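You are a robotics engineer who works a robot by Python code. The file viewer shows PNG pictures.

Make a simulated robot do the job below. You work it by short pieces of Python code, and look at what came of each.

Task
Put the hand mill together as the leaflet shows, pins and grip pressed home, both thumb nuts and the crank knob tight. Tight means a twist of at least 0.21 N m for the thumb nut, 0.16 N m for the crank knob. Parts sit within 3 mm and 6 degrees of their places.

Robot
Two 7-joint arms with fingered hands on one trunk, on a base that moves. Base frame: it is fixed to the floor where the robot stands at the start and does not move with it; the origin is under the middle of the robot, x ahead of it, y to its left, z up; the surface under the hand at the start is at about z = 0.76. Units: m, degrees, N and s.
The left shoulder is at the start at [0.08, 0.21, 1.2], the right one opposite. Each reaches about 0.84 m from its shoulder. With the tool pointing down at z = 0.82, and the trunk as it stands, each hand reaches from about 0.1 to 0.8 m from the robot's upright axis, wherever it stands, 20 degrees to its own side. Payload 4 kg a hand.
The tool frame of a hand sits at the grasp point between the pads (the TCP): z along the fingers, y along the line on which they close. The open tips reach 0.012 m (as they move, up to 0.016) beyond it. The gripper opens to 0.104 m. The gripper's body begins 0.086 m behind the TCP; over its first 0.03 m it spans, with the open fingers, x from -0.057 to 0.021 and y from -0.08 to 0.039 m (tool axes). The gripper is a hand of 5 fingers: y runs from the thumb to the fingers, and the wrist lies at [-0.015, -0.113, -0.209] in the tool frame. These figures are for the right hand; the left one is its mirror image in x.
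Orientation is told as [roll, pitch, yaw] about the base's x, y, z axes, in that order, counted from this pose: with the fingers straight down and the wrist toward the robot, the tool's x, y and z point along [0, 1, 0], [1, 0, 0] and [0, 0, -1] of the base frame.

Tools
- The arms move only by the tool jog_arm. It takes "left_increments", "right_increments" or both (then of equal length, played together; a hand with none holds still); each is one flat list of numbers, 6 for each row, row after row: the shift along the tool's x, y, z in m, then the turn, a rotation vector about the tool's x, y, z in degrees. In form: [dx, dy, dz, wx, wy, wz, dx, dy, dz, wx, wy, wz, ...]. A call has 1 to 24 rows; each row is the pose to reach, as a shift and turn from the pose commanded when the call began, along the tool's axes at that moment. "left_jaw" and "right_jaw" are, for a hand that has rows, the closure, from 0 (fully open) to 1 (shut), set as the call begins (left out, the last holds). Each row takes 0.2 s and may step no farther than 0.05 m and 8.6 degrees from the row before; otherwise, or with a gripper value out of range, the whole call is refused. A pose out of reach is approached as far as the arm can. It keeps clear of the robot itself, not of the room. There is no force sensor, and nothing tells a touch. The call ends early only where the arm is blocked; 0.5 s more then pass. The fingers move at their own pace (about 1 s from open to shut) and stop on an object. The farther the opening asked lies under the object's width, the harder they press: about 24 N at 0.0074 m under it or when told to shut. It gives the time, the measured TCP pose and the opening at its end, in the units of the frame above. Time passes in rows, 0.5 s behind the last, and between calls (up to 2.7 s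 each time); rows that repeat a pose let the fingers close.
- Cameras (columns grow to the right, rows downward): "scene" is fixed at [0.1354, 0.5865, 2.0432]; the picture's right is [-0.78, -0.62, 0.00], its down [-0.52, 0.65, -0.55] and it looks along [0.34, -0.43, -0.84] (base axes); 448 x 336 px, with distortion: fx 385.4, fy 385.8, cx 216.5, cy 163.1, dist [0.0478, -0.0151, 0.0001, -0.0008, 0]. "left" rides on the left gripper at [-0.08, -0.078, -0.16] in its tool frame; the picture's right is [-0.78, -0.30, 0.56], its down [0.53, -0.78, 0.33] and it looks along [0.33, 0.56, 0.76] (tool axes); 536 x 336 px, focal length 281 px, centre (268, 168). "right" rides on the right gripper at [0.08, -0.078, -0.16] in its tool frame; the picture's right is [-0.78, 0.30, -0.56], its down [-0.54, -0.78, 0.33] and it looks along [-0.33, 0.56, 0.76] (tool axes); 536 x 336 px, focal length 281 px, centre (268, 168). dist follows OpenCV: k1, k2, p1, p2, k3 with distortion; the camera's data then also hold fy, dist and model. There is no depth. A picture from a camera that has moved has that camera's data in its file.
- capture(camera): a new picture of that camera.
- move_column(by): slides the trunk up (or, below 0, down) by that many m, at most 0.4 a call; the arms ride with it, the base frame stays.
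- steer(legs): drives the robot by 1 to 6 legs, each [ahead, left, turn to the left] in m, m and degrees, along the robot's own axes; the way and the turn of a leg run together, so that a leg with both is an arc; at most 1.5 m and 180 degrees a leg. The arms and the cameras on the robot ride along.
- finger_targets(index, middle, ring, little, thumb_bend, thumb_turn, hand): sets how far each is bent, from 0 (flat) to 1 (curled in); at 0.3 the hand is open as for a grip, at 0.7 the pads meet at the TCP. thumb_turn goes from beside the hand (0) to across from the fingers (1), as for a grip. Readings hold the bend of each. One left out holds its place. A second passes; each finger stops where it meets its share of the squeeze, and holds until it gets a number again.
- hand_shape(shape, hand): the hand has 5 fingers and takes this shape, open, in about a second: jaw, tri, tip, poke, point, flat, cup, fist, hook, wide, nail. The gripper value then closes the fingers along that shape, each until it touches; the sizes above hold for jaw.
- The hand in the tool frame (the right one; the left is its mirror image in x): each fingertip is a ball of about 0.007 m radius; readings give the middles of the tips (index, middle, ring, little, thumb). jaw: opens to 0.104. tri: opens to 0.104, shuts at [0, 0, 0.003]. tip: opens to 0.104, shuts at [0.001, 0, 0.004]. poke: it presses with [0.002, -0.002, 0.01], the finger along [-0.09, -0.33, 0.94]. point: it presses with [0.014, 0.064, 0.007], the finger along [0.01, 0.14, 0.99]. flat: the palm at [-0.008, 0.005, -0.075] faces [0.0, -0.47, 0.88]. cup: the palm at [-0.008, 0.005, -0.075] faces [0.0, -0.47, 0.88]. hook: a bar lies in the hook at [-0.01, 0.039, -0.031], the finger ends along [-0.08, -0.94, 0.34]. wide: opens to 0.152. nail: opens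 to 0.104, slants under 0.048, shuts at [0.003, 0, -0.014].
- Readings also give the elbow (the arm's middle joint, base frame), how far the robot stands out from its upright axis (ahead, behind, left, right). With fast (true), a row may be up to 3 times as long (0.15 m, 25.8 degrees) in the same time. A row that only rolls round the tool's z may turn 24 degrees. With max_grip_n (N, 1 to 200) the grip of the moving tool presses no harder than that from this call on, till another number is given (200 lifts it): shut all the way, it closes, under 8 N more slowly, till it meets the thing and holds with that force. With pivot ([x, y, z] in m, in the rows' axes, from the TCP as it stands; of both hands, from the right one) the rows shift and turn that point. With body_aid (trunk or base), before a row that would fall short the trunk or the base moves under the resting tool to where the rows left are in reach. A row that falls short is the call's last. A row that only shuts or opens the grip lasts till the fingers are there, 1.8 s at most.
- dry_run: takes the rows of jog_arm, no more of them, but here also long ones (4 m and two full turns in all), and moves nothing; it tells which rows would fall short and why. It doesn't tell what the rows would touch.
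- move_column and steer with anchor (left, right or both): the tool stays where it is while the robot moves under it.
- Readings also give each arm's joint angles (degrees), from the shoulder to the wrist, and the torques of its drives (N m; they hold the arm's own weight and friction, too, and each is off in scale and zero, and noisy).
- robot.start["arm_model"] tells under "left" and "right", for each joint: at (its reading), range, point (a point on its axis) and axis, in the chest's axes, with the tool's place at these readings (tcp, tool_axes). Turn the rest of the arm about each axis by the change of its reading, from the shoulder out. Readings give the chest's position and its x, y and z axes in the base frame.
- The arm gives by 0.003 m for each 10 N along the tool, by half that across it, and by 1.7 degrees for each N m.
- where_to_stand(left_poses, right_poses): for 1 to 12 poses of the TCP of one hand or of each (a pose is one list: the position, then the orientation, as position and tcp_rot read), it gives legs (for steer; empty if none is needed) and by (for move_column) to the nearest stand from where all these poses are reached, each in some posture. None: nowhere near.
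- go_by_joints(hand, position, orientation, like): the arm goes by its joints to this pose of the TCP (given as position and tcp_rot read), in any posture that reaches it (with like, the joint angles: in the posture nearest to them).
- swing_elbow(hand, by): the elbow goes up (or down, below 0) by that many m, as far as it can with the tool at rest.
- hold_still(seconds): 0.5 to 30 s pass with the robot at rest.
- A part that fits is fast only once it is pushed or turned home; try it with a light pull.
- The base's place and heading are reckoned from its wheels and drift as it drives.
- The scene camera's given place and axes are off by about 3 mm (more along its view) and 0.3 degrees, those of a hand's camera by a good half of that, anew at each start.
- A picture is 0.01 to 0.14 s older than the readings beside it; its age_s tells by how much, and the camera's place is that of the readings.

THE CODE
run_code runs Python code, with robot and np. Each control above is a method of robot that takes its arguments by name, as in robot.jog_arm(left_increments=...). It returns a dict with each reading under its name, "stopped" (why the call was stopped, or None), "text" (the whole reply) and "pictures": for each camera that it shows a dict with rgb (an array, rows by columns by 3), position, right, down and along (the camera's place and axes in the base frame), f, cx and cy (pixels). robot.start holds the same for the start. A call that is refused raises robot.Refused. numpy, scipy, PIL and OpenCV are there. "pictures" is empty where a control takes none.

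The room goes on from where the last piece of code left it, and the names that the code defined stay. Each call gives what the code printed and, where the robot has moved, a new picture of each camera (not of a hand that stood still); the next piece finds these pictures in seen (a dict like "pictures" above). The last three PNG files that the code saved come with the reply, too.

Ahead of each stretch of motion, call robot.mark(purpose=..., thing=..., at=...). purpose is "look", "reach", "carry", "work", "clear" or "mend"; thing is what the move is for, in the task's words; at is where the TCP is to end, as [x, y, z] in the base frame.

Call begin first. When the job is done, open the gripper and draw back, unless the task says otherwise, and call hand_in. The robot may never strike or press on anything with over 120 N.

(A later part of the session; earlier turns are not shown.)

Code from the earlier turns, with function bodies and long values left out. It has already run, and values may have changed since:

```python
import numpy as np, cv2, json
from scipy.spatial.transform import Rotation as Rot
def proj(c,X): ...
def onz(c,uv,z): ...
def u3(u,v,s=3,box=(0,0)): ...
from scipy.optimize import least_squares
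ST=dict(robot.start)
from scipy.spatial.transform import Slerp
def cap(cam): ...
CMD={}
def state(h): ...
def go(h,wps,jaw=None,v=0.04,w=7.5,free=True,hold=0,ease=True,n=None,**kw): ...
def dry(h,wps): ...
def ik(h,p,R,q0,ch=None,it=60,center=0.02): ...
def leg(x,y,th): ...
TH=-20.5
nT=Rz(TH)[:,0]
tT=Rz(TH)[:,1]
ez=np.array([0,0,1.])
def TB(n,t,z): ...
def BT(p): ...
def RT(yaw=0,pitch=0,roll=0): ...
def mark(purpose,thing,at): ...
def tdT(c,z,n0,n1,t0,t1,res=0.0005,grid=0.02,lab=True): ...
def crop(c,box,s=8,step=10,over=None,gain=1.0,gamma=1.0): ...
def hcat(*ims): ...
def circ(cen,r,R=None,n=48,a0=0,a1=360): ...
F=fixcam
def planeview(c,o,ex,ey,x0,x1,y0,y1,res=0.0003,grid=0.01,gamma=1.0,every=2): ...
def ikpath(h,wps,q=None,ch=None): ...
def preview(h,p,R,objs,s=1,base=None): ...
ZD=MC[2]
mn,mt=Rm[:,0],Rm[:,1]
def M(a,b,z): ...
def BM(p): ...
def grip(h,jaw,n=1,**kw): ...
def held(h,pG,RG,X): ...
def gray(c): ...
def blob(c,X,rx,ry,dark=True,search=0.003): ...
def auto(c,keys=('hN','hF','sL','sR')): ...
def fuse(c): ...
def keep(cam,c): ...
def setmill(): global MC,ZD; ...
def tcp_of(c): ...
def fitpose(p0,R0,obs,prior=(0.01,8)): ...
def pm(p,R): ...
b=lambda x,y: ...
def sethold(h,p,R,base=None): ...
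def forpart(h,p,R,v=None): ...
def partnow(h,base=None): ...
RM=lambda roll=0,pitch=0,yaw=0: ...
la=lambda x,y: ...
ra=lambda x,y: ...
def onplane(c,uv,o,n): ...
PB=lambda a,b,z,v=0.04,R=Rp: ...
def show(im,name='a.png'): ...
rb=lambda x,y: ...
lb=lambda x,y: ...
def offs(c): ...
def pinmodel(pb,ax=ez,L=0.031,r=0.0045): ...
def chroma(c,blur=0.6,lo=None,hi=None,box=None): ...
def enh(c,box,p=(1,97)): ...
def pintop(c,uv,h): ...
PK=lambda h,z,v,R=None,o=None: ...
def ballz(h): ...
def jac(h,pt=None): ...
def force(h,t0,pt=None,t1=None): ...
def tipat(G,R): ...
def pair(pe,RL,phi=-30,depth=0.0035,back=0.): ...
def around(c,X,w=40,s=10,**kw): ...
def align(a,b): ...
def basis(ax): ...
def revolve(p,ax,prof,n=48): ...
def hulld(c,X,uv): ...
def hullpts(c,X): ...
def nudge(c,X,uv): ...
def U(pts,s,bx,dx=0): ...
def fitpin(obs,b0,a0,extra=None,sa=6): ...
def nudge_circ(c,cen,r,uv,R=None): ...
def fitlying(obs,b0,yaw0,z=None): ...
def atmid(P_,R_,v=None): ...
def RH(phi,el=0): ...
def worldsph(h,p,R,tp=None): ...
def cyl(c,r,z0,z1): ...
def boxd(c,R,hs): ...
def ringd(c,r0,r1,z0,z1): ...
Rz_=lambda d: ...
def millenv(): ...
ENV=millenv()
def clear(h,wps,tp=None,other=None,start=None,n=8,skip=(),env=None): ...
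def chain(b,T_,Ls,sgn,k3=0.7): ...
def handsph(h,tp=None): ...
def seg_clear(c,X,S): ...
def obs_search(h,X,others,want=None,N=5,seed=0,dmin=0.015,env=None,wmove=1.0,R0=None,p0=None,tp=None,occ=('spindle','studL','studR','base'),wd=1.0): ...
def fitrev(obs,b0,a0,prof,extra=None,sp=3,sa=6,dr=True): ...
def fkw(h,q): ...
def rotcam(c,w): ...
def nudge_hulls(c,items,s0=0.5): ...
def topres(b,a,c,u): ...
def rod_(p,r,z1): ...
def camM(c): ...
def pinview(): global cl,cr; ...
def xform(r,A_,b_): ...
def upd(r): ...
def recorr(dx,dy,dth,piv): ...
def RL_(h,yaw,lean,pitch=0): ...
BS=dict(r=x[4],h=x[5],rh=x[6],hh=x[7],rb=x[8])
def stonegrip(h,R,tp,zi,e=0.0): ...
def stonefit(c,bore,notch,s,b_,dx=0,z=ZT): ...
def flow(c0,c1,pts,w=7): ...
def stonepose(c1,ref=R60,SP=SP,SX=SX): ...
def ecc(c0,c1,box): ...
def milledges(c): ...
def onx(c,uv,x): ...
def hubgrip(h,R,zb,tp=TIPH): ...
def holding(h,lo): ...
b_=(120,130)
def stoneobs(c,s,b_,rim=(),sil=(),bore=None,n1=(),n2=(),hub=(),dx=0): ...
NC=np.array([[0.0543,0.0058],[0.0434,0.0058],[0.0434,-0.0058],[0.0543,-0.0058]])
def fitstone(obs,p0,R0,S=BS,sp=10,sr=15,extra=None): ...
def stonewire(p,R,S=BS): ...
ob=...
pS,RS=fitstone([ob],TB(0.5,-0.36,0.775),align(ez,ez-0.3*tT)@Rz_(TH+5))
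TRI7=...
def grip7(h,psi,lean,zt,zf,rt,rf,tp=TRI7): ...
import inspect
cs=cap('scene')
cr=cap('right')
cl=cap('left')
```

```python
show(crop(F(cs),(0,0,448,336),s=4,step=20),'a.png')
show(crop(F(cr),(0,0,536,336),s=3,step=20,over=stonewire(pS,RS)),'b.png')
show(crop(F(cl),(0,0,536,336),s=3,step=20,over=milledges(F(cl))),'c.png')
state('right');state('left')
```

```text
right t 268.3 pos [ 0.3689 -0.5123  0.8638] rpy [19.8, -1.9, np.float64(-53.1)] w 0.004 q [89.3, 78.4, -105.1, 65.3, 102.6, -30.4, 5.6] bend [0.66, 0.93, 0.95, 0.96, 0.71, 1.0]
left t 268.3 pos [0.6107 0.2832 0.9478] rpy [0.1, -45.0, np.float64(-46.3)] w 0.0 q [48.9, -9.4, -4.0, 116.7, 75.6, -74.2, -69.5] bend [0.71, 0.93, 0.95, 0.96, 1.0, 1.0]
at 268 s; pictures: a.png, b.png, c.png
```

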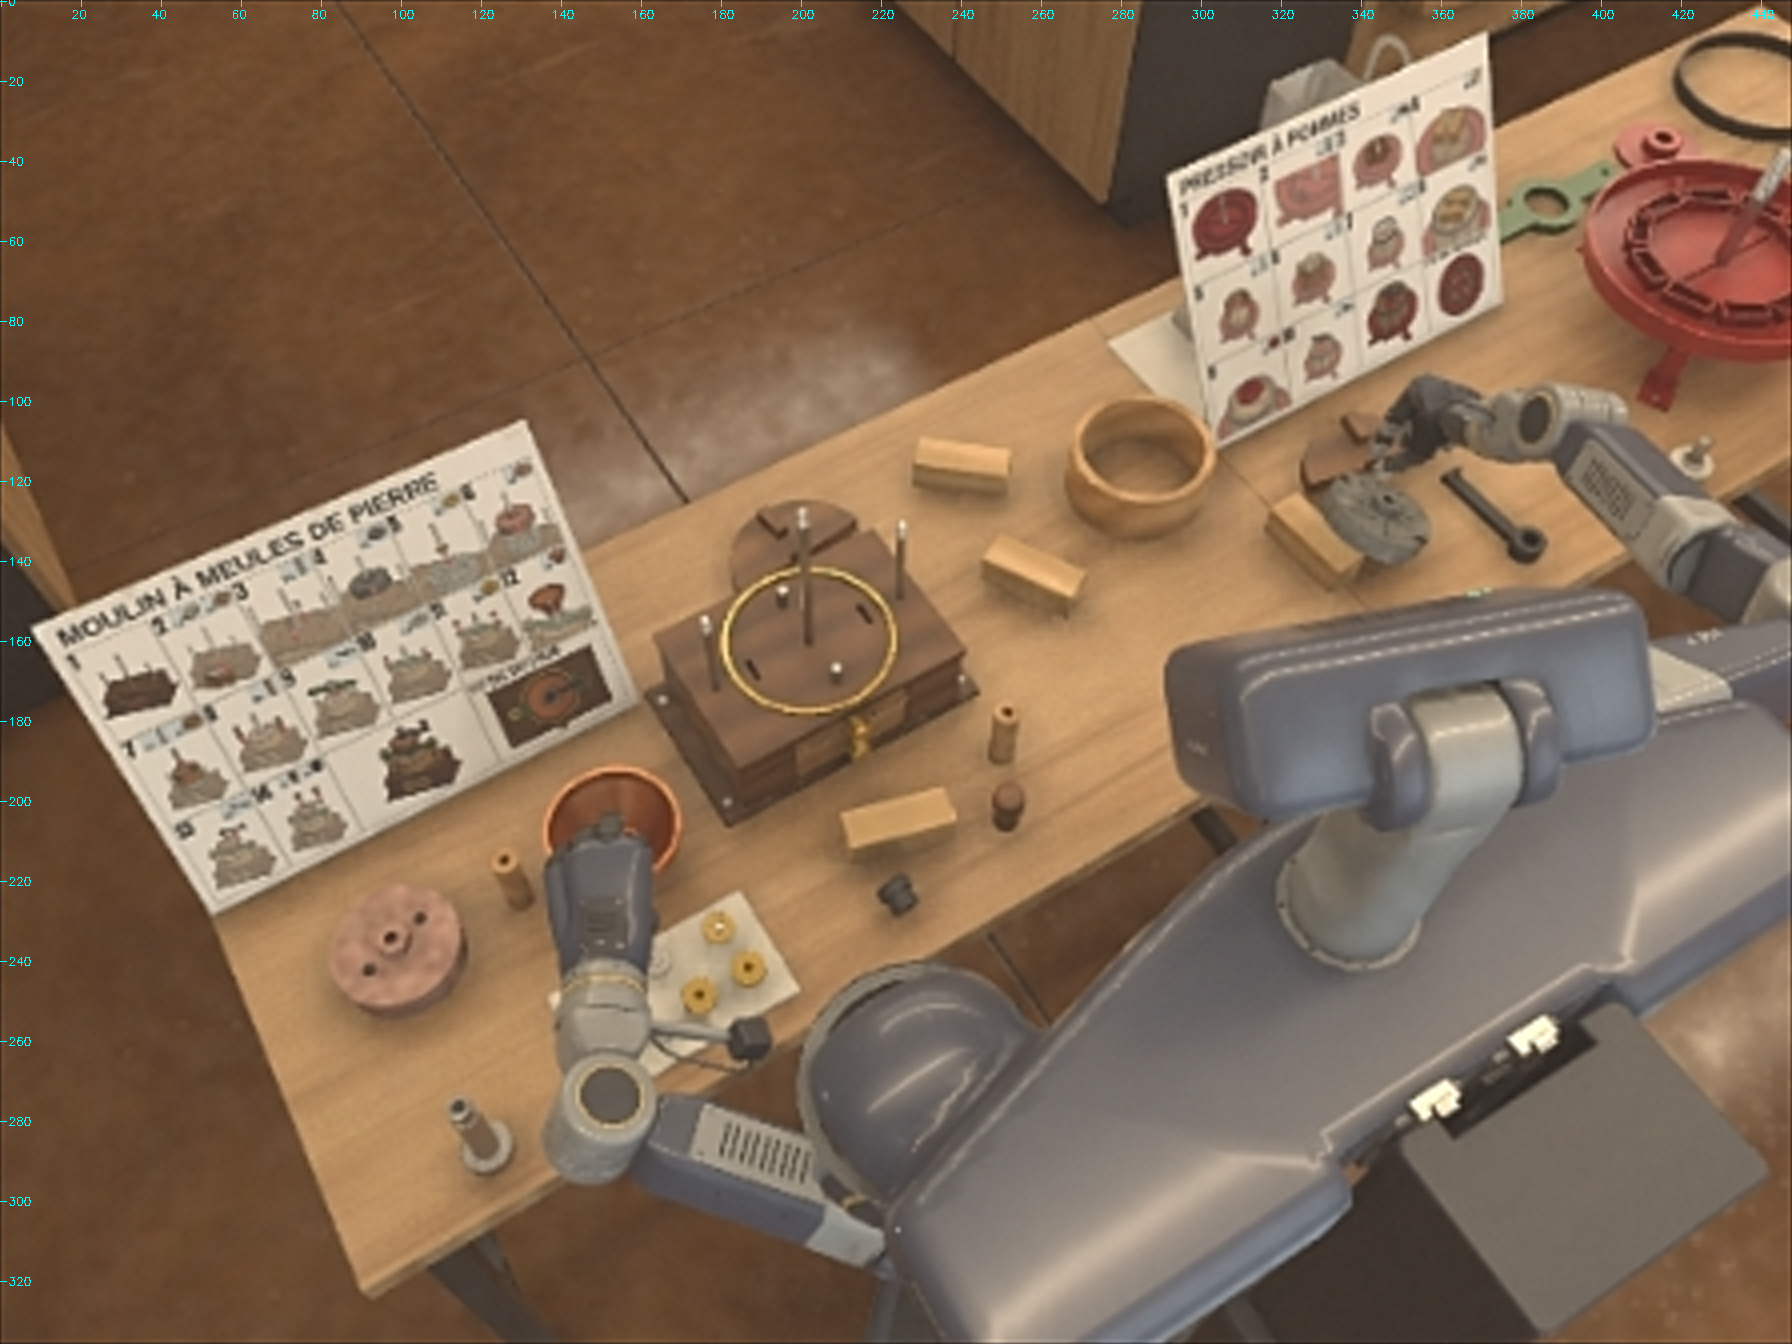

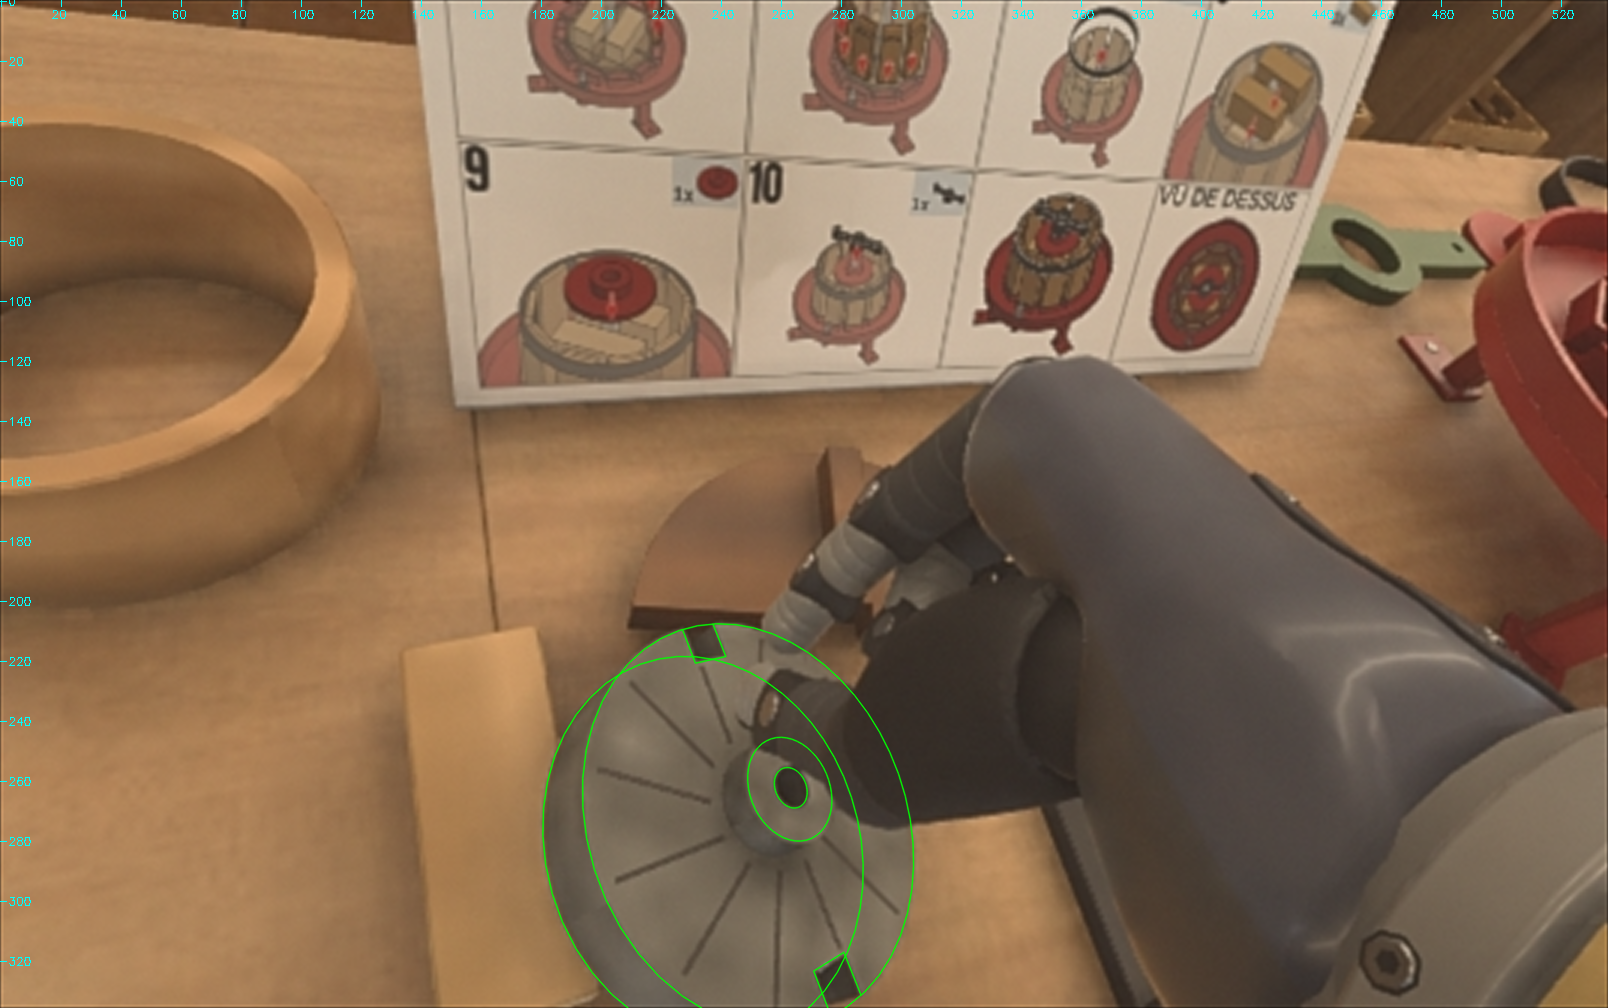

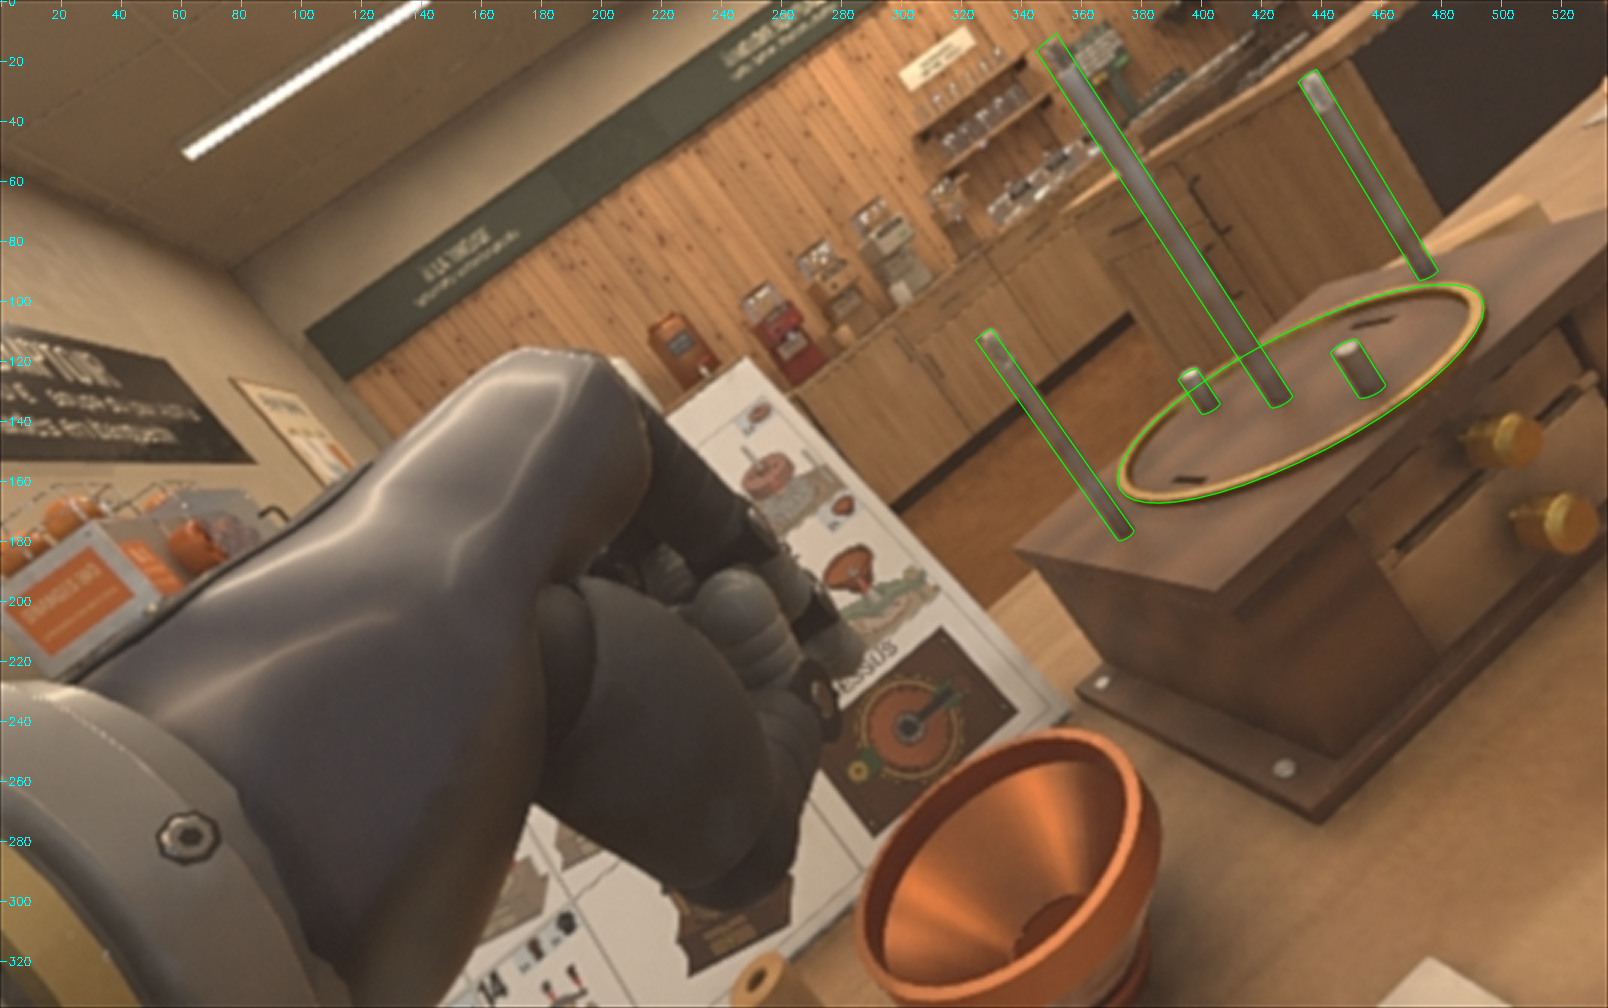

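```python
Rmill=np.c_[mn,mt,ez]
print('RT check', RT(0,0).round(2), Rmill.round(3), 'RS',RS.round(3))
RTf=np.c_[nT,tT,ez]
for psi in (-75,-65,-55,-45,-35,-20,0,20,40):
    o,R,tp=grip7('right',psi,26,0.0325,0.0163,0.0198,0.0598)
    # level frame == base frame orientation, the stone has orientation Rmill
    wps=[(M(0,0,z)+o,R) for z in (1.055,0.95,0.90,ZD)]
    print('psi',psi,end=' ')
    clear('right',wps[1:],tp=tp,start=wps[0],n=10,skip=('base','pinN','pinF'))
```

```text
RT check [[ 0.35  0.94  0.  ]
 [ 0.94 -0.35  0.  ]
 [ 0.    0.   -1.  ]] [[ 0.941  0.34   0.   ]
 [-0.34   0.941  0.   ]
 [-0.     0.     1.   ]] RS [[ 0.983  0.146 -0.113]
 [-0.177  0.921 -0.347]
 [ 0.054  0.361  0.931]]
pitch 10.3 [[np.float64(60.8), np.float64(8.0), np.float64(19.8)], [np.float64(58.4), np.float64(-8.0), np.float64(12.9)], [np.float64(-19.8), np.float64(-0.0), np.float64(32.5)]]
psi -75 right {'spindle': (6, np.float64(0.5), 51), 'studR': (10, np.float64(1.7), 23), 'ring': (12, np.float64(3.0), 27)}
pitch 10.3 [[np.float64(60.8), np.float64(8.0), np.float64(19.8)], [np.float64(58.4), np.float64(-8.0), np.float64(12.9)], [np.float64(-19.8), np.float64(0.0), np.float64(32.5)]]
psi -65 right {'spindle': (6, np.float64(0.5), 51), 'studR': (11, np.float64(1.8), 23), 'ring': (12, np.float64(3.0), 27)}
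pitch 10.3 [[np.float64(60.8), np.float64(8.0), np.float64(19.8)], [np.float64(58.4), np.float64(-8.0), np.float64(12.9)], [np.float64(-19.8), np.float64(-0.0), np.float64(32.5)]]
psi -55 right {'studR': (5, np.float64(2.6), 4), 'spindle': (6, np.float64(0.5), 51), 'ring': (12, np.float64(3.0), 27)}
pitch 10.3 [[np.float64(60.8), np.float64(8.0), np.float64(19.8)], [np.float64(58.4), np.float64(-8.0), np.float64(12.9)], [np.float64(-19.8), np.float64(0.0), np.float64(32.5)]]
psi -45 right {'studR': (-4, np.float64(2.4), 8), 'spindle': (6, np.float64(1.2), 51), 'ring': (12, np.float64(3.0), 27)}
pitch 10.3 [[np.float64(60.8), np.float64(8.0), np.float64(19.8)], [np.float64(58.4), np.float64(-8.0), np.float64(12.9)], [np.float64(-19.8), np.float64(-0.0), np.float64(32.5)]]
psi -35 right {'studR': (-14, np.float64(2.4), 8), 'spindle': (6, np.float64(1.1), 51), 'ring': (12, np.float64(3.0), 27)}
pitch 10.3 [[np.float64(60.8), np.float64(8.0), np.float64(19.8)], [np.float64(58.4), np.float64(-8.0), np.float64(12.9)], [np.float64(-19.8), np.float64(0.0), np.float64(32.5)]]
psi -20 right {'studR': (-6, np.float64(2.8), 9), 'spindle': (6, np.float64(0.5), 51), 'ring': (12, np.float64(3.0), 27)}
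pitch 10.3 [[np.float64(60.8), np.float64(8.0), np.float64(19.8)], [np.float64(58.4), np.float64(-8.0), np.float64(12.9)], [np.float64(-19.8), np.float64(0.0), np.float64(32.5)]]
psi 0 right {'studR': (-1, np.float64(3.0), 11), 'spindle': (6, np.float64(1.2), 51), 'ring': (12, np.float64(3.0), 27)}
pitch 10.3 [[np.float64(60.8), np.float64(8.0), np.float64(19.8)], [np.float64(58.4), np.float64(-8.0), np.float64(12.9)], [np.float64(-19.8), np.float64(-0.0), np.float64(32.5)]]
psi 20 right {'spindle': (6, np.float64(0.5), 51), 'studR': (10, np.float64(3.0), 52), 'ring': (12, np.float64(3.0), 27)}
pitch 10.3 [[np.float64(60.8), np.float64(8.0), np.float64(19.8)], [np.float64(58.4), np.float64(-8.0), np.float64(12.9)], [np.float64(-19.8), np.float64(0.0), np.float64(32.5)]]
psi 40 right {'spindle': (6, np.float64(1.1), 51), 'ring': (12, np.float64(3.0), 27), 'studR': (25, np.float64(3.0), 52)}
at 268 s; pictures: none, as the robot has not moved
```

```python
def on_stone(o,R,p,Rs):  # hand pose for a stone at (p,Rs); o,R given for the stone at Rmill
    A=Rs@Rmill.T;return p+A@o,A@R
ENV['blockS']=boxd(TB(0.49,-0.275,0.777),RTf,np.array([0.06,0.016,0.016]))
for psi in (-68,25):
    o,R,tp=grip7('right',psi,26,0.0325,0.0163,0.0198,0.0598)
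    pk=on_stone(o,R,pS,RS)
    print('psi',psi,'pick',BT(pk[0]).round(3),'z axis T',BT(pk[1][:,2]).round(2),'wrist',BT(pk[0]+pk[1]@[-0.015,-0.113,-0.209]).round(3))
    wps=[(pk[0]+0.03*RS[:,2],pk[1]),pk,(pk[0]+0.04*ez,pk[1]),(TB(0.5,-0.25,0.85)+o,R),(TB(0.5,0.0,0.9)+o,R),(M(-0.1,-0.1,1.06)+o,R),(M(0,0,1.055)+o,R),(M(0,0,0.95)+o,R),(M(0,0,ZD)+o,R)]
    ikpath('right',wps)
    clear('right',[pk],tp=tp,start=wps[0])
```

```text
pitch 10.3 [[np.float64(60.8), np.float64(8.0), np.float64(19.8)], [np.float64(58.4), np.float64(-8.0), np.float64(12.9)], [np.float64(-19.8), np.float64(0.0), np.float64(32.5)]]
psi -68 pick [ 0.516 -0.375  0.798] z axis T [ 0.27  0.67 -0.69] wrist [ 0.388 -0.437  0.988]
right [ 0.5166 -0.3855  0.8255] [ 74.  67. -74.  28.  97. -62.  17.] err 0.0 0.0 elbow [ 0.17 -0.25  1.08]
right [ 0.5162 -0.3745  0.7976] [ 73.  62. -66.  27.  88. -61.  15.] err 0.0 0.0 elbow [ 0.18 -0.23  1.05]
right [ 0.5162 -0.3745  0.8376] [ 75.  63. -60.  35.  80. -67.  21.] err 0.0 0.0 elbow [ 0.17 -0.23  1.05]
right [ 0.5065 -0.27    0.8778] [ 89.  42. -67.  92.  31. -73.  64.] err 0.0 0.0 elbow [ 0.1  -0.17  0.97]
right [ 0.5065 -0.02    0.9278] [  61.   36.  -74.  119.    9. -103.  101.] err 0.0 0.0 elbow [ 0.19 -0.14  0.96]
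right [0.5364 0.1195 1.0878] [  30.  104.  -82.  106.   71. -104.  150.] err 0.1 0.0 elbow [ 0.36 -0.14  1.27]
right [0.6352 0.2206 1.0828] [  6. 102. -90.  72.  66. -98. 142.] err 0.0 0.0 elbow [ 0.41 -0.03  1.26]
right [0.6352 0.2206 0.9778] [  6.  87. -91.  74.  52. -94. 146.] err 0.0 0.0 elbow [ 0.41 -0.03  1.18]
right [0.6352 0.2206 0.8813] [  5.  70. -87.  70.  35. -90. 145.] err 0.0 0.0 elbow [ 0.4  -0.02  1.1 ]
right {'table': (3, np.float64(1.0), 27)}
pitch 10.3 [[np.float64(60.8), np.float64(8.0), np.float64(19.8)], [np.float64(58.4), np.float64(-8.0), np.float64(12.9)], [np.float64(-19.8), np.float64(0.0), np.float64(32.5)]]
psi 25 pick [ 0.524 -0.347  0.808] z axis T [-0.4   0.57 -0.72] wrist [ 0.523 -0.542  0.945]
right [ 0.5247 -0.358   0.8361] [ 57.  73. -35.   3.  74. -92. -77.] err 49.9 22.9 elbow [ 0.26 -0.22  1.1 ]
right [ 0.5243 -0.347   0.8082] [ 56.  70. -28.   3.  67. -89. -78.] err 49.5 22.8 elbow [ 0.27 -0.21  1.08]
right [ 0.5243 -0.347   0.8482] [ 56.  74. -24.   3.  64. -94. -76.] err 45.8 20.9 elbow [ 0.27 -0.22  1.1 ]
right [ 0.5197 -0.2424  0.8778] [ 58.  63. -40.  37.  70. -96. -47.] err 0.0 0.0 elbow [ 0.24 -0.21  1.05]
right [0.5197 0.0076 0.9278] [ 64.  62. -75.  87.  86. -77.   2.] err 0.0 0.0 elbow [ 0.22 -0.22  1.06]
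right [0.5495 0.1471 1.0878] [ 41.  87. -69.  86.  97. -77.  30.] err 0.0 0.0 elbow [ 0.33 -0.19  1.18]
right [0.6484 0.2482 1.0828] [ 13.  88. -66.  53.  89. -76.  23.] err 0.0 0.0 elbow [ 0.41 -0.07  1.18]
right [0.6484 0.2482 0.9778] [ 15.  76. -69.  55.  82. -67.  20.] err 0.0 0.0 elbow [ 0.39 -0.07  1.12]
right [0.6484 0.2482 0.8813] [ 13.  66. -68.  50.  77. -60.  13.] err 0.0 0.0 elbow [ 0.38 -0.06  1.07]
right {'blockS': (24, np.float64(1.0), 19)}
at 268 s; pictures: none, as the robot has not moved
```

```python
cR=F(cr);d=pS-cR['position'];d/=np.linalg.norm(d)
low=lambda p:circ(p,BS['r'],RS,n=360)[:,2].min()
k=(0.761-low(pS))/d[2];pS2=pS+k*d;print(k,BT(pS2).round(4))
cS=F(cs)
show(hcat(crop(cS,(305,95,395,155),s=12,step=10,over=[(w_,(255,0,0)) for w_ in stonewire(pS,RS)[:1]]+stonewire(pS2,RS)[:3]),crop(cS,(350,105,395,150),s=16,step=10,gamma=0.6)),'a.png')
```

```text
-0.0024516465727188125 [ 0.5055 -0.3466  0.781 ]
at 268 s; pictures: a.png
```

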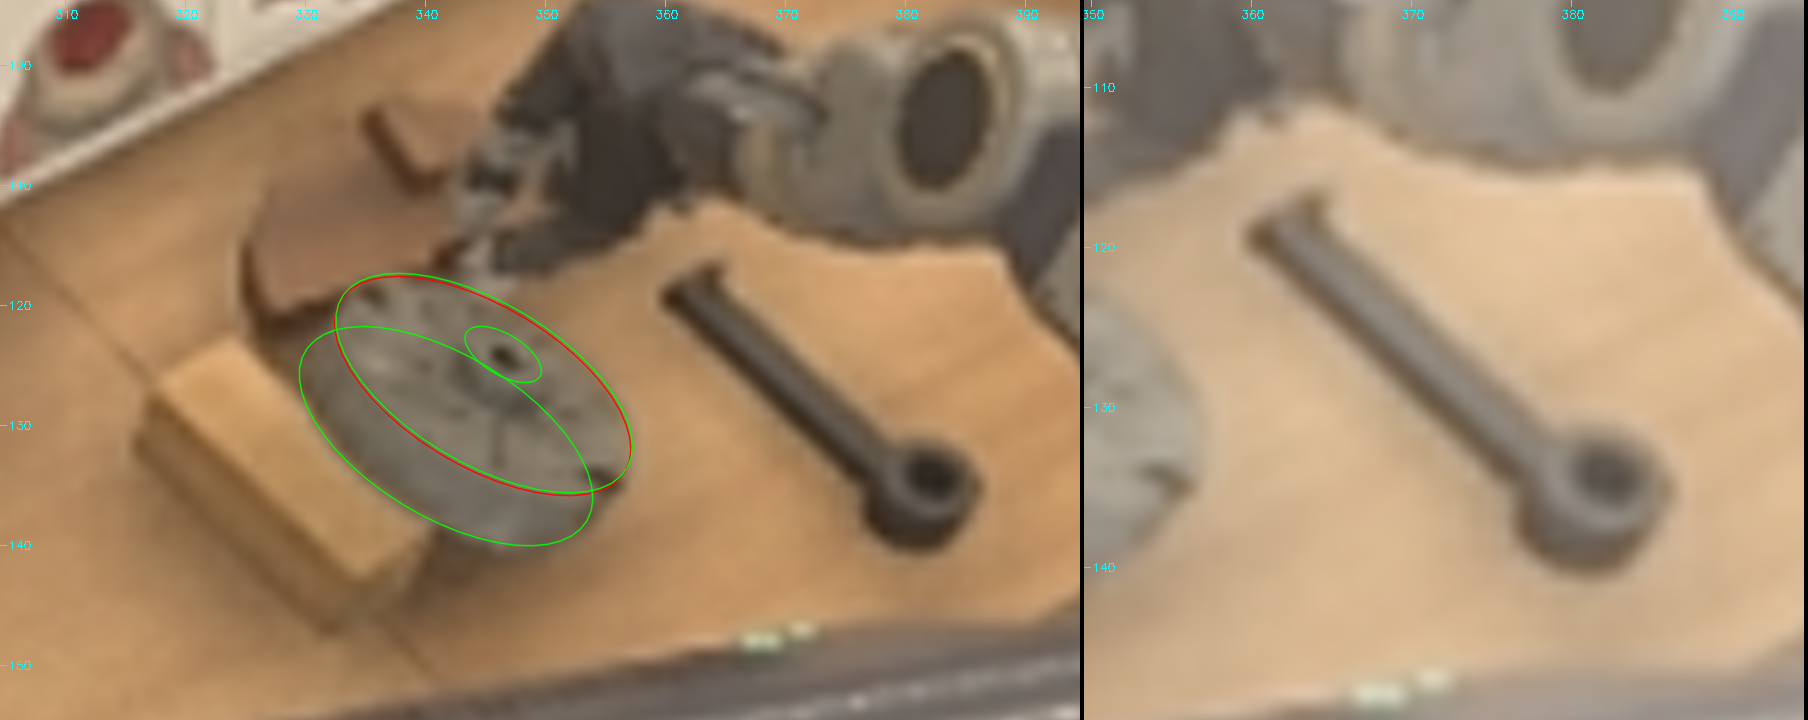

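```python
for uv,z in [((364.2,117.2),0.79),((364.2,117.2),0.78),((361.5,118.2),0.771),((382.3,134.0),0.78),((326.5,120.7),0.771),((340,117),0.771)]:
    print(uv,z,BT(np.ravel(onz(cS,uv,z))).round(4))
for uv,z in [((210,201.5),0.771),((252,203.5),0.771),((134,217),0.793),((178,209),0.793),((198,330),0.793)]:
    print('R',uv,z,BT(np.ravel(onz(cR,uv,z))).round(4))
```

```text
(364.2, 117.2) 0.79 [ 0.5083 -0.4665  0.79  ]
(364.2, 117.2) 0.78 [ 0.513 -0.475  0.78 ]
(361.5, 118.2) 0.771 [ 0.5189 -0.4692  0.771 ]
(382.3, 134.0) 0.78 [ 0.4087 -0.4767  0.78  ]
(326.5, 120.7) 0.771 [ 0.5834 -0.3344  0.771 ]
(340, 117) 0.771 [ 0.5701 -0.3962  0.771 ]
R (210, 201.5) 0.771 [ 0.5837 -0.3335  0.771 ]
R (252, 203.5) 0.771 [ 0.5756 -0.377   0.771 ]
R (134, 217) 0.793 [ 0.5682 -0.2645  0.793 ]
R (178, 209) 0.793 [ 0.5704 -0.3005  0.793 ]
R (198, 330) 0.793 [ 0.4718 -0.3051  0.793 ]
at 268 s; pictures: none, as the robot has not moved
```

```python
pS=pS2
ENV['crank']=boxd(TB(0.46,-0.472,0.768),RTf,np.array([0.07,0.012,0.008]))
ENV['cpeg']=cyl(TB(0.511,-0.470,0),0.005,0.761,0.795)
ENV['half']=boxd(TB(0.61,-0.39,0.768),RTf,np.array([0.04,0.06,0.008]))
ENV['blockS']=boxd(TB(0.52,-0.285,0.777),RTf,np.array([0.05,0.019,0.016]))
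def stoned(p,Rs,S=BS):
    f1=cyl([0,0],S['r'],0,S['h']);f2=cyl([0,0],S['rh'],0,S['hh'])
    return lambda P:np.minimum(f1((P-p)@Rs),f2((P-p)@Rs))
ENV['stone']=stoned(pS,RS)
o7,R7,tp7=grip7('right',-68,26,0.0325,0.0163,0.0198,0.0598)
pk=on_stone(o7,R7,pS,RS)
tpo=np.array(tp7);tpo[:2,1]+=0.005;tpo[4,1]-=0.005
pre=(pk[0]+0.028*RS[:,2],pk[1])
clear('right',[pk],tp=tpo,start=pre)
tpw=np.array(tp7);tpw[:2,1]=0.059;tpw[4,1]=-0.06
clear('right',[(CMD['right'][0]+1e-4,CMD['right'][1])],tp=tpw)
mid=((CMD['right'][0]+pre[0])/2+0.008*ez,Slerp([0,1],Rot.from_matrix([CMD['right'][1],pre[1]]))(0.6).as_matrix())
clear('right',[mid,pre],tp=tpw)
ikpath('right',[mid,pre,pk])
dry('right',[mid,pre,pk])
```

```text
pitch 10.3 [[np.float64(60.8), np.float64(8.0), np.float64(19.8)], [np.float64(58.4), np.float64(-8.0), np.float64(12.9)], [np.float64(-19.8), np.float64(0.0), np.float64(32.5)]]
right {'stone': (1, np.float64(1.0), 51), 'table': (3, np.float64(1.0), 27), 'half': (16, np.float64(1.0), 19), 'cpeg': (23, np.float64(1.0), 22), 'crank': (25, np.float64(1.0), 23)}
right {}
right {'stone': (20, np.float64(2.0), 27), 'half': (20, np.float64(2.0), 19), 'table': (22, np.float64(2.0), 27)}
right [ 0.5206 -0.3674  0.8529] [ 83.  72. -91.  49. 101. -50.  16.] err 0.0 0.0 elbow [ 0.13 -0.26  1.11]
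right [ 0.5162 -0.3842  0.826 ] [ 74.  66. -73.  29.  95. -62.  17.] err 0.0 0.0 elbow [ 0.17 -0.25  1.07]
right [ 0.5158 -0.374   0.7999] [ 73.  62. -65.  28.  87. -62.  16.] err 0.0 0.0 elbow [ 0.18 -0.23  1.05]
every row is in reach
right fingertips at the last pose, as now bent (base frame): [[0.357, -0.538, 0.792], [0.321, -0.553, 0.83], [0.302, -0.554, 0.828], [0.289, -0.555, 0.827], [0.351, -0.524, 0.801]]
at 268 s; pictures: scene
```

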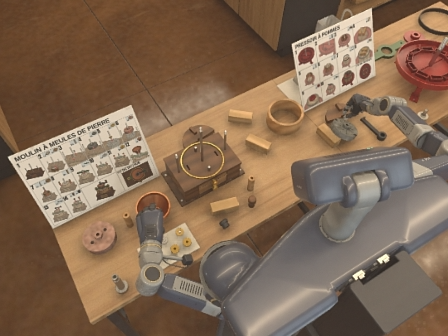

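```python
mark('mend','bed stone',pk[0])
upd(robot.hand_shape(shape='tri',hand='right'))
r=go('right',[mid,pre],jaw=1-0.079/0.104,v=0.03,w=7,max_grip_n=200)
print(np.array(ST['right_fingertips']),ST['right_width'])
cr=cap('right');cR=F(cr);print(cr['id'])
show(crop(cR,(100,120,420,336),s=6,step=20,over=stonewire(pS,RS)),'a.png')
```

```text
right T [ 0.5171 -0.384   0.8256] w 0.0786 err mm [ 0.9  0.2 -0.4] deg [ 0.3 -0.1 -0.1] t 271.6
[[ 0.0089  0.0471  0.0042]
 [-0.0092  0.047   0.0036]
 [-0.0258 -0.0071 -0.0545]
 [-0.0361 -0.0083 -0.0624]
 [-0.0002 -0.0471  0.0025]] 0.0786
pic 163 right
163
at 272 s; pictures: scene, right, a.png
```

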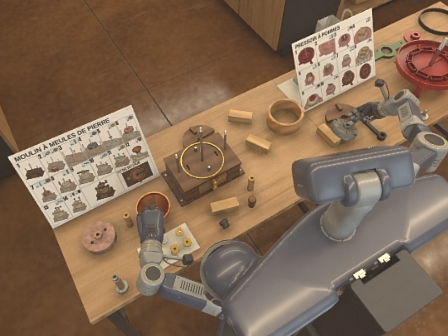

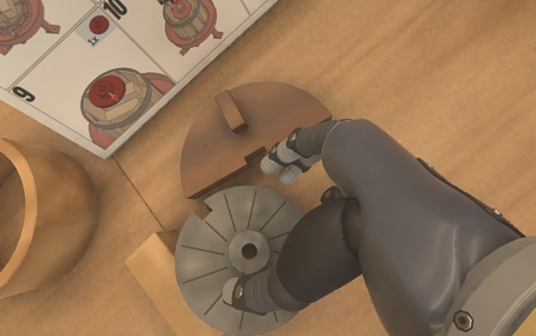

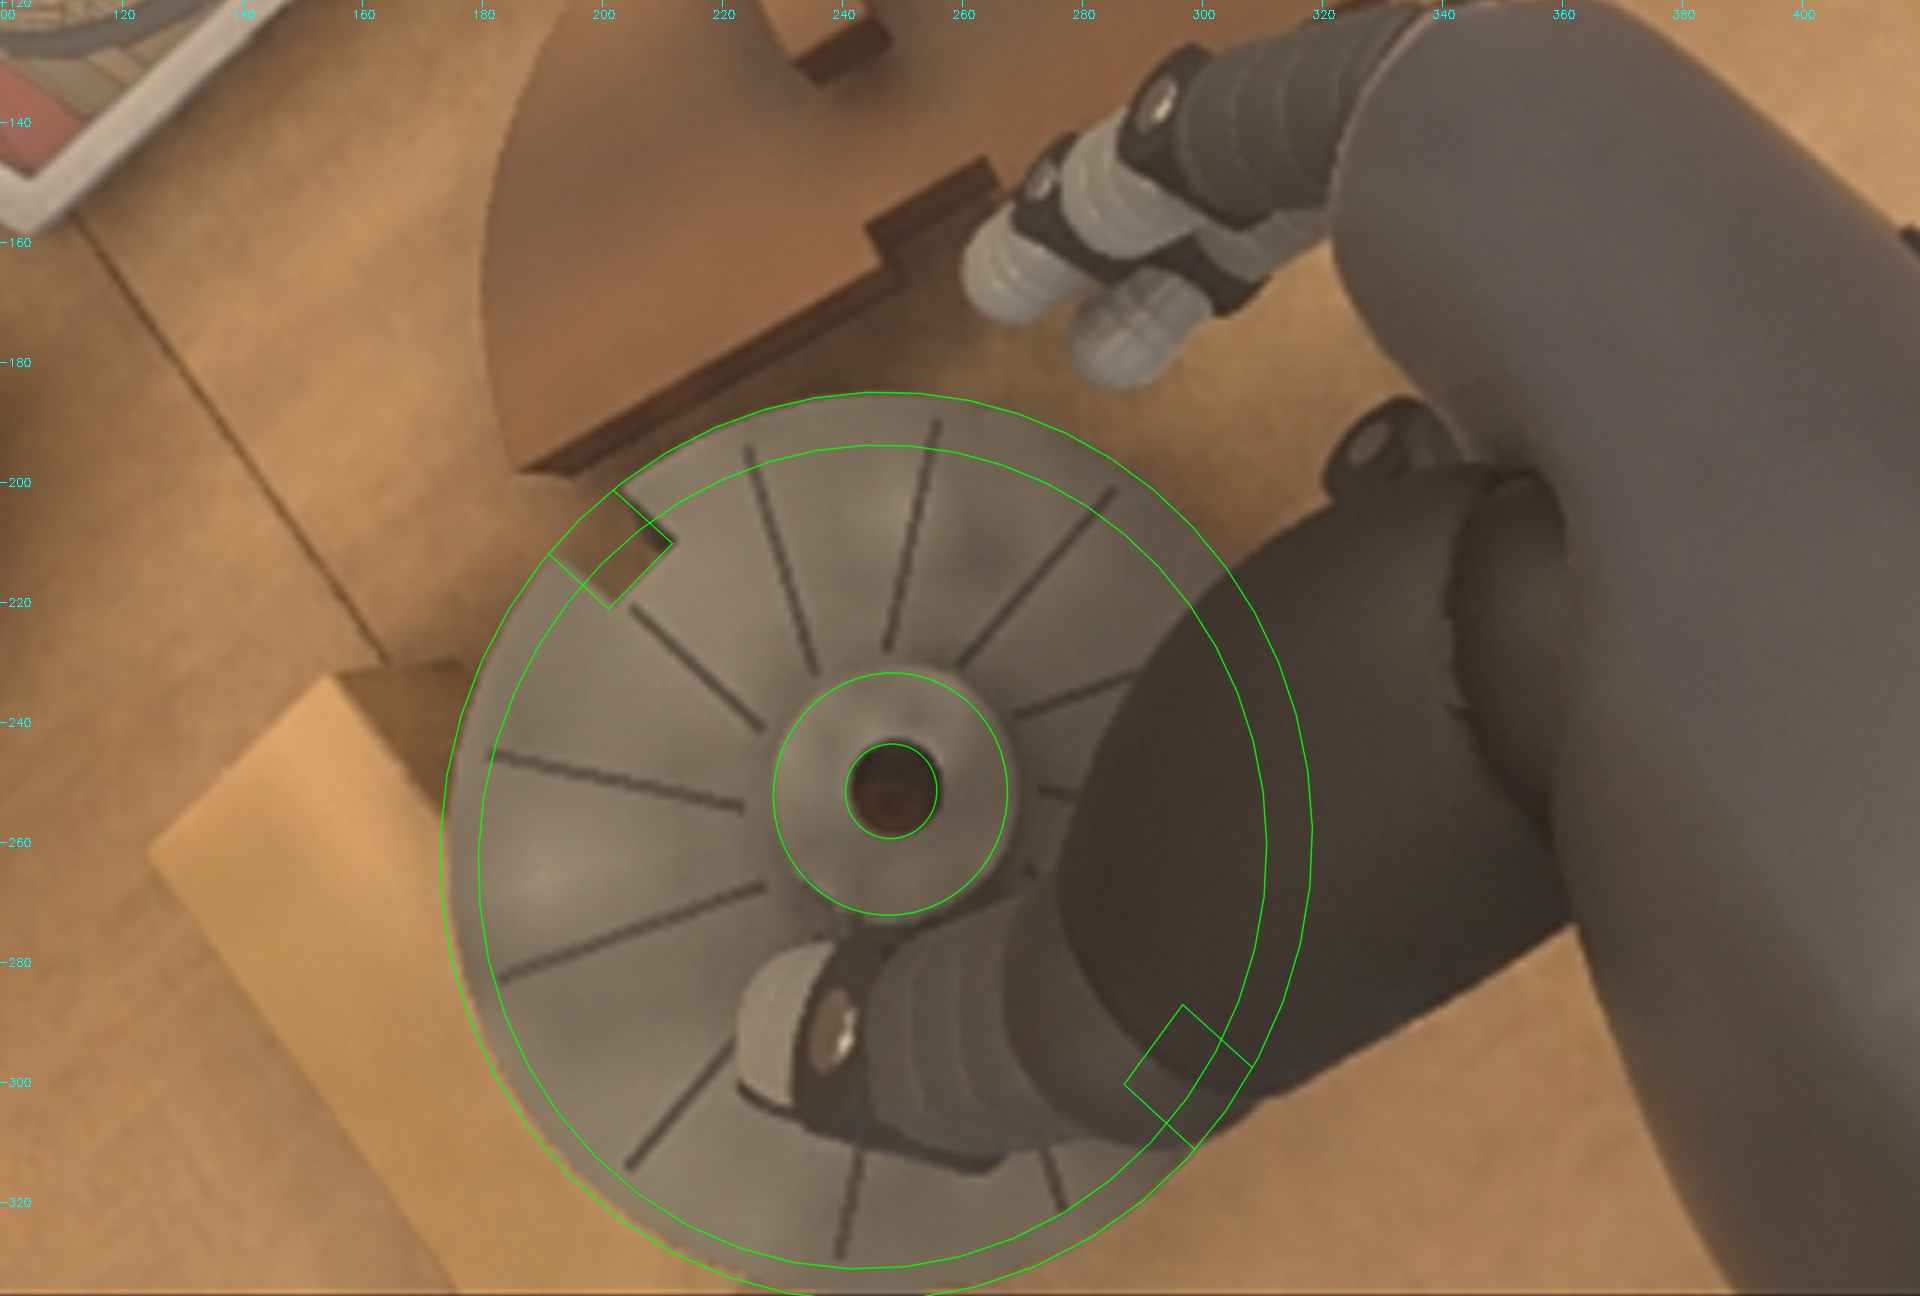

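```python
BS['rh']=0.0149
dS=np.array(cR['right'])*0.0004-np.array(cR['down'])*0.0002-RS[:,2]*0.0005
o7,R7,tp7=grip7('right',-68,26,0.0325,0.0163,0.0205,0.0598)
pk=on_stone(o7,R7,pS+dS,RS)
mark('reach','bed stone',pk[0])
T0=list(ST['right_joint torques'])
go('right',[pk],v=0.012)
print(force('right',T0));print(np.array(ST['right_fingertips']))
grip('right',1.0,n=4,max_grip_n=200)
cr=cap('right');cR=F(cr);print(cr['id'])
show(crop(cR,(100,120,420,336),s=6,step=20,over=stonewire(pS+dS,RS)),'a.png')
```

```text
pitch 10.2 [[np.float64(60.1), np.float64(8.0), np.float64(19.9)], [np.float64(57.7), np.float64(-8.0), np.float64(13.0)], [np.float64(-20.5), np.float64(0.0), np.float64(32.5)]]
right T [ 0.5147 -0.3734  0.7986] w 0.0786 err mm [-0.7  0.3 -1.1] deg [ 0.1 -0.1  0.1] t 272.7
(array([ 0. , -0. ,  0.5]), array([-0.1, -0.3,  0. , -0.6,  0.1, -0. , -0. ]))
[[ 0.0089  0.0471  0.0042]
 [-0.0092  0.047   0.0036]
 [-0.0258 -0.0071 -0.0545]
 [-0.0361 -0.0083 -0.0624]
 [-0.0002 -0.0471  0.0025]]
right grip w 0.0602 bend [0.45, 0.44, 0.98, 0.99, 0.49, 0.99] err [-1.3 -1.4  1.4] t 274.2
[[ 0.008   0.0385  0.0043]
 [-0.0085  0.0401  0.0034]
 [-0.025  -0.0074 -0.0602]
 [-0.0362 -0.008  -0.066 ]
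 [ 0.0018 -0.0388  0.0033]]
pic 164 right
164
at 274 s; pictures: scene, right, a.png
```

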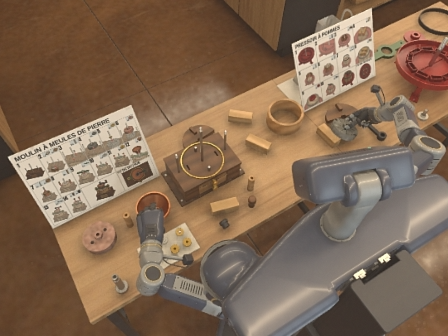

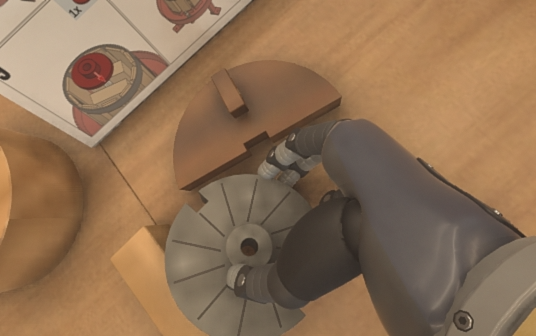

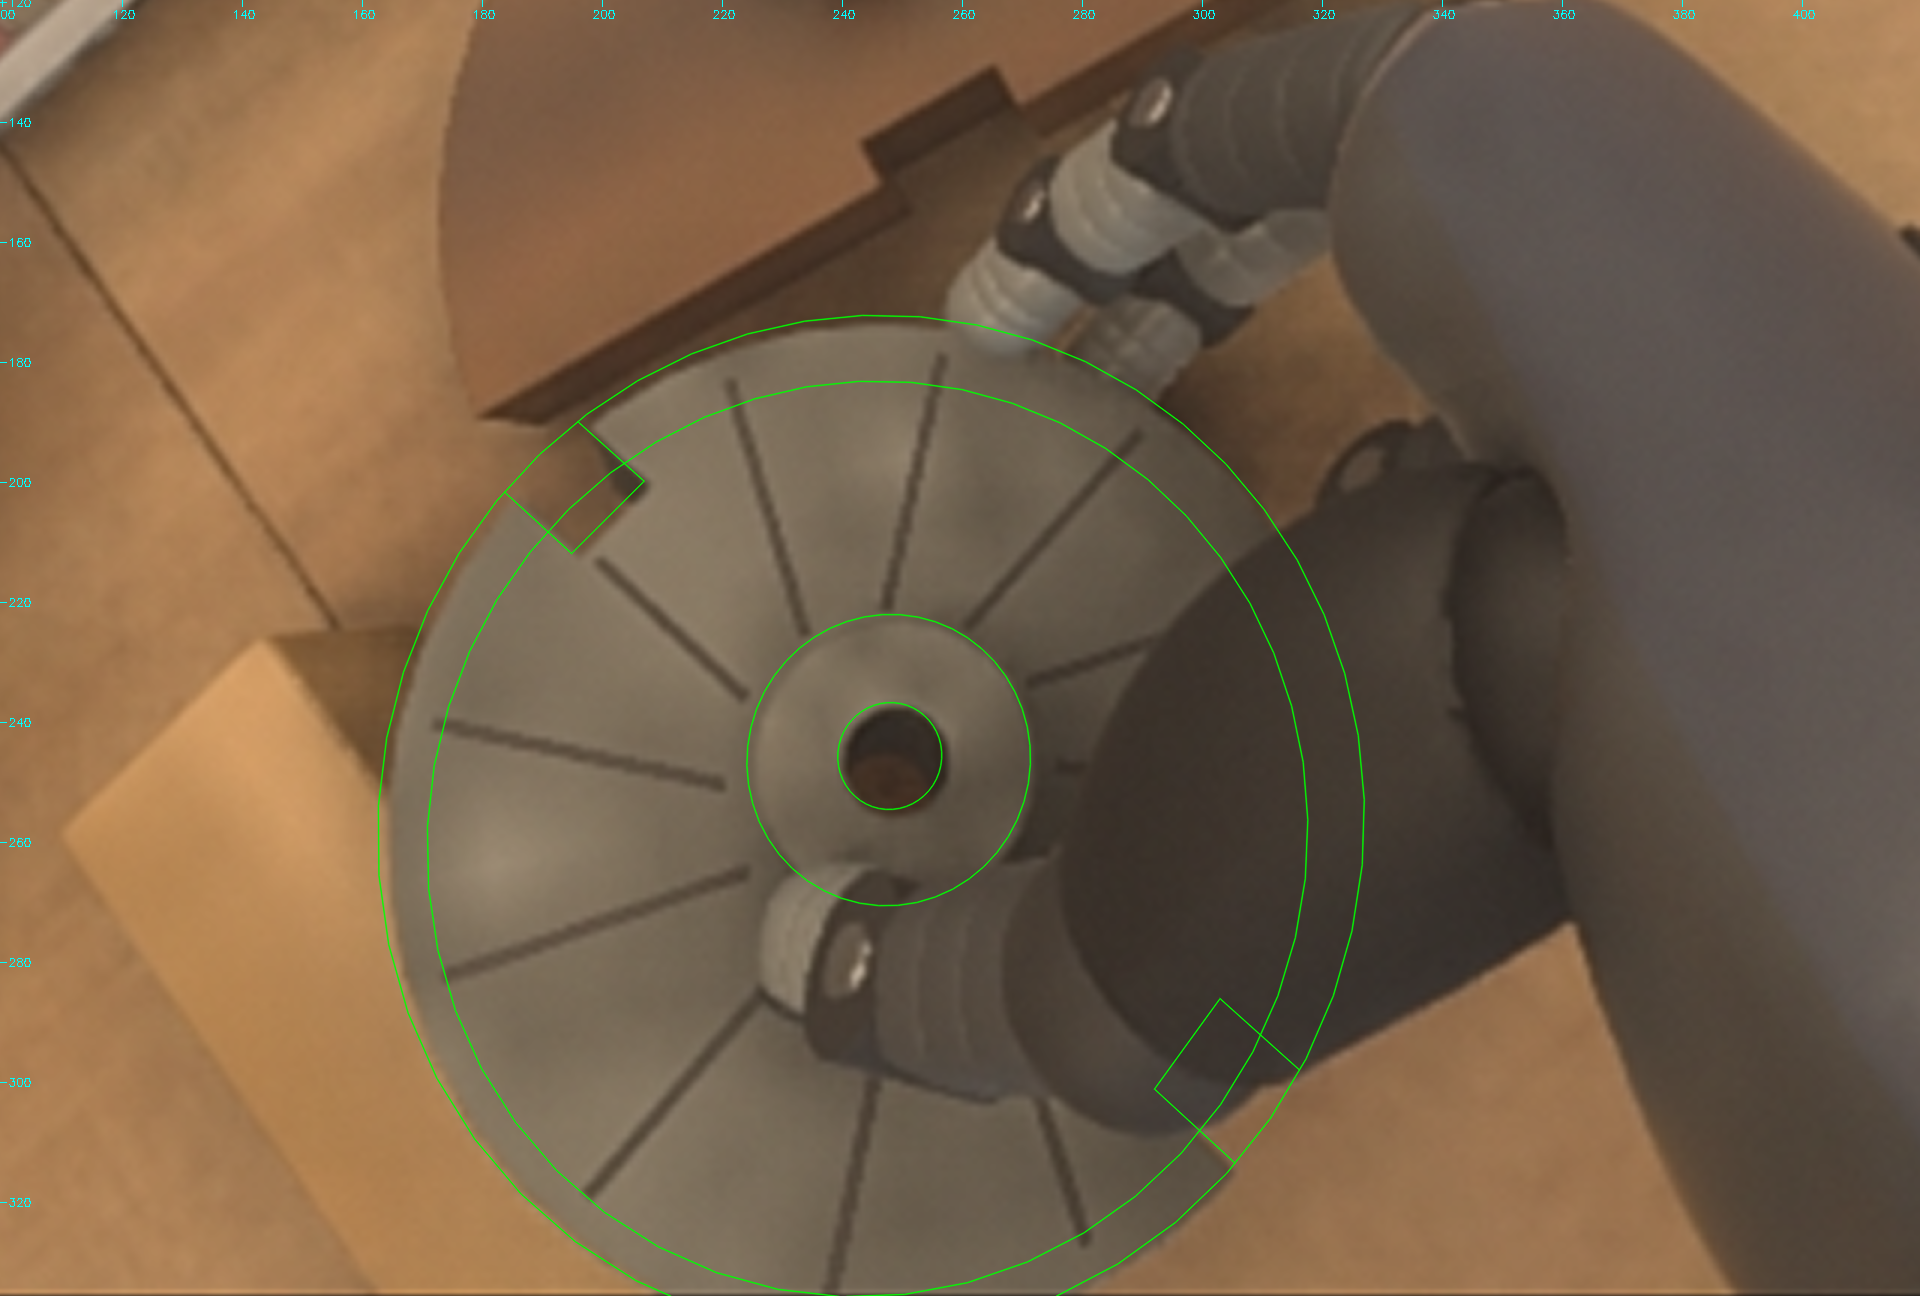

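```python
c164=cr
mark('carry','bed stone',M(0,0,ZD)+o7)
T0=list(ST['right_joint torques'])
p,R=CMD['right']
go('right',[(p+0.013*ez,R)],v=0.005)
print(force('right',T0));print(np.array(ST['right_fingertips']),ST['right_width'])
cr=cap('right');cR=F(cr);print(cr['id'])
GP=U([(731,380),(941,355),(1140,432),(598,561),(433,722),(443,976),(585,1197),(1087,1245),(807,634),(888,608),(968,627),(746,697),(724,785),(748,873),(1030,686),(648,484),(894,761)],6,(100,120))
print(np.array(flow(c164,cr,GP,w=5)).round(1).T)
show(hcat(crop(F(c164),(150,140,340,336),s=5,step=20),crop(cR,(150,140,340,336),s=5,step=20)),'a.png')
```

```text
right T [ 0.5157 -0.375   0.813 ] w 0.0597 err mm [ 0.5 -1.4  0.7] deg [-0.4 -0.1  0.1] t 275.7
(array([ 0. , -1.5,  9.1]), array([ 0.7,  0.3, -0.4,  0.9,  0.2,  0.2, -0.3]))
[[ 0.008   0.0385  0.0043]
 [-0.0089  0.0407  0.0047]
 [-0.025  -0.0041 -0.0659]
 [-0.0372 -0.0058 -0.0712]
 [-0.0011 -0.0377  0.0029]] 0.0597
pic 165 right
165
[[ 1.   0.8 -4.2  1.8  2.6  3.2  3.6  3.   1.6  1.4  1.4  1.8  2.   2.
   1.6  1.4  2. ]
 [ 1.4  0.8  5.8  1.6  2.   1.6  0.8 -0.8  0.8  0.8  0.4  1.   1.   1.
   0.2  1.4  0.2]]
at 276 s; pictures: scene, right, a.png
```

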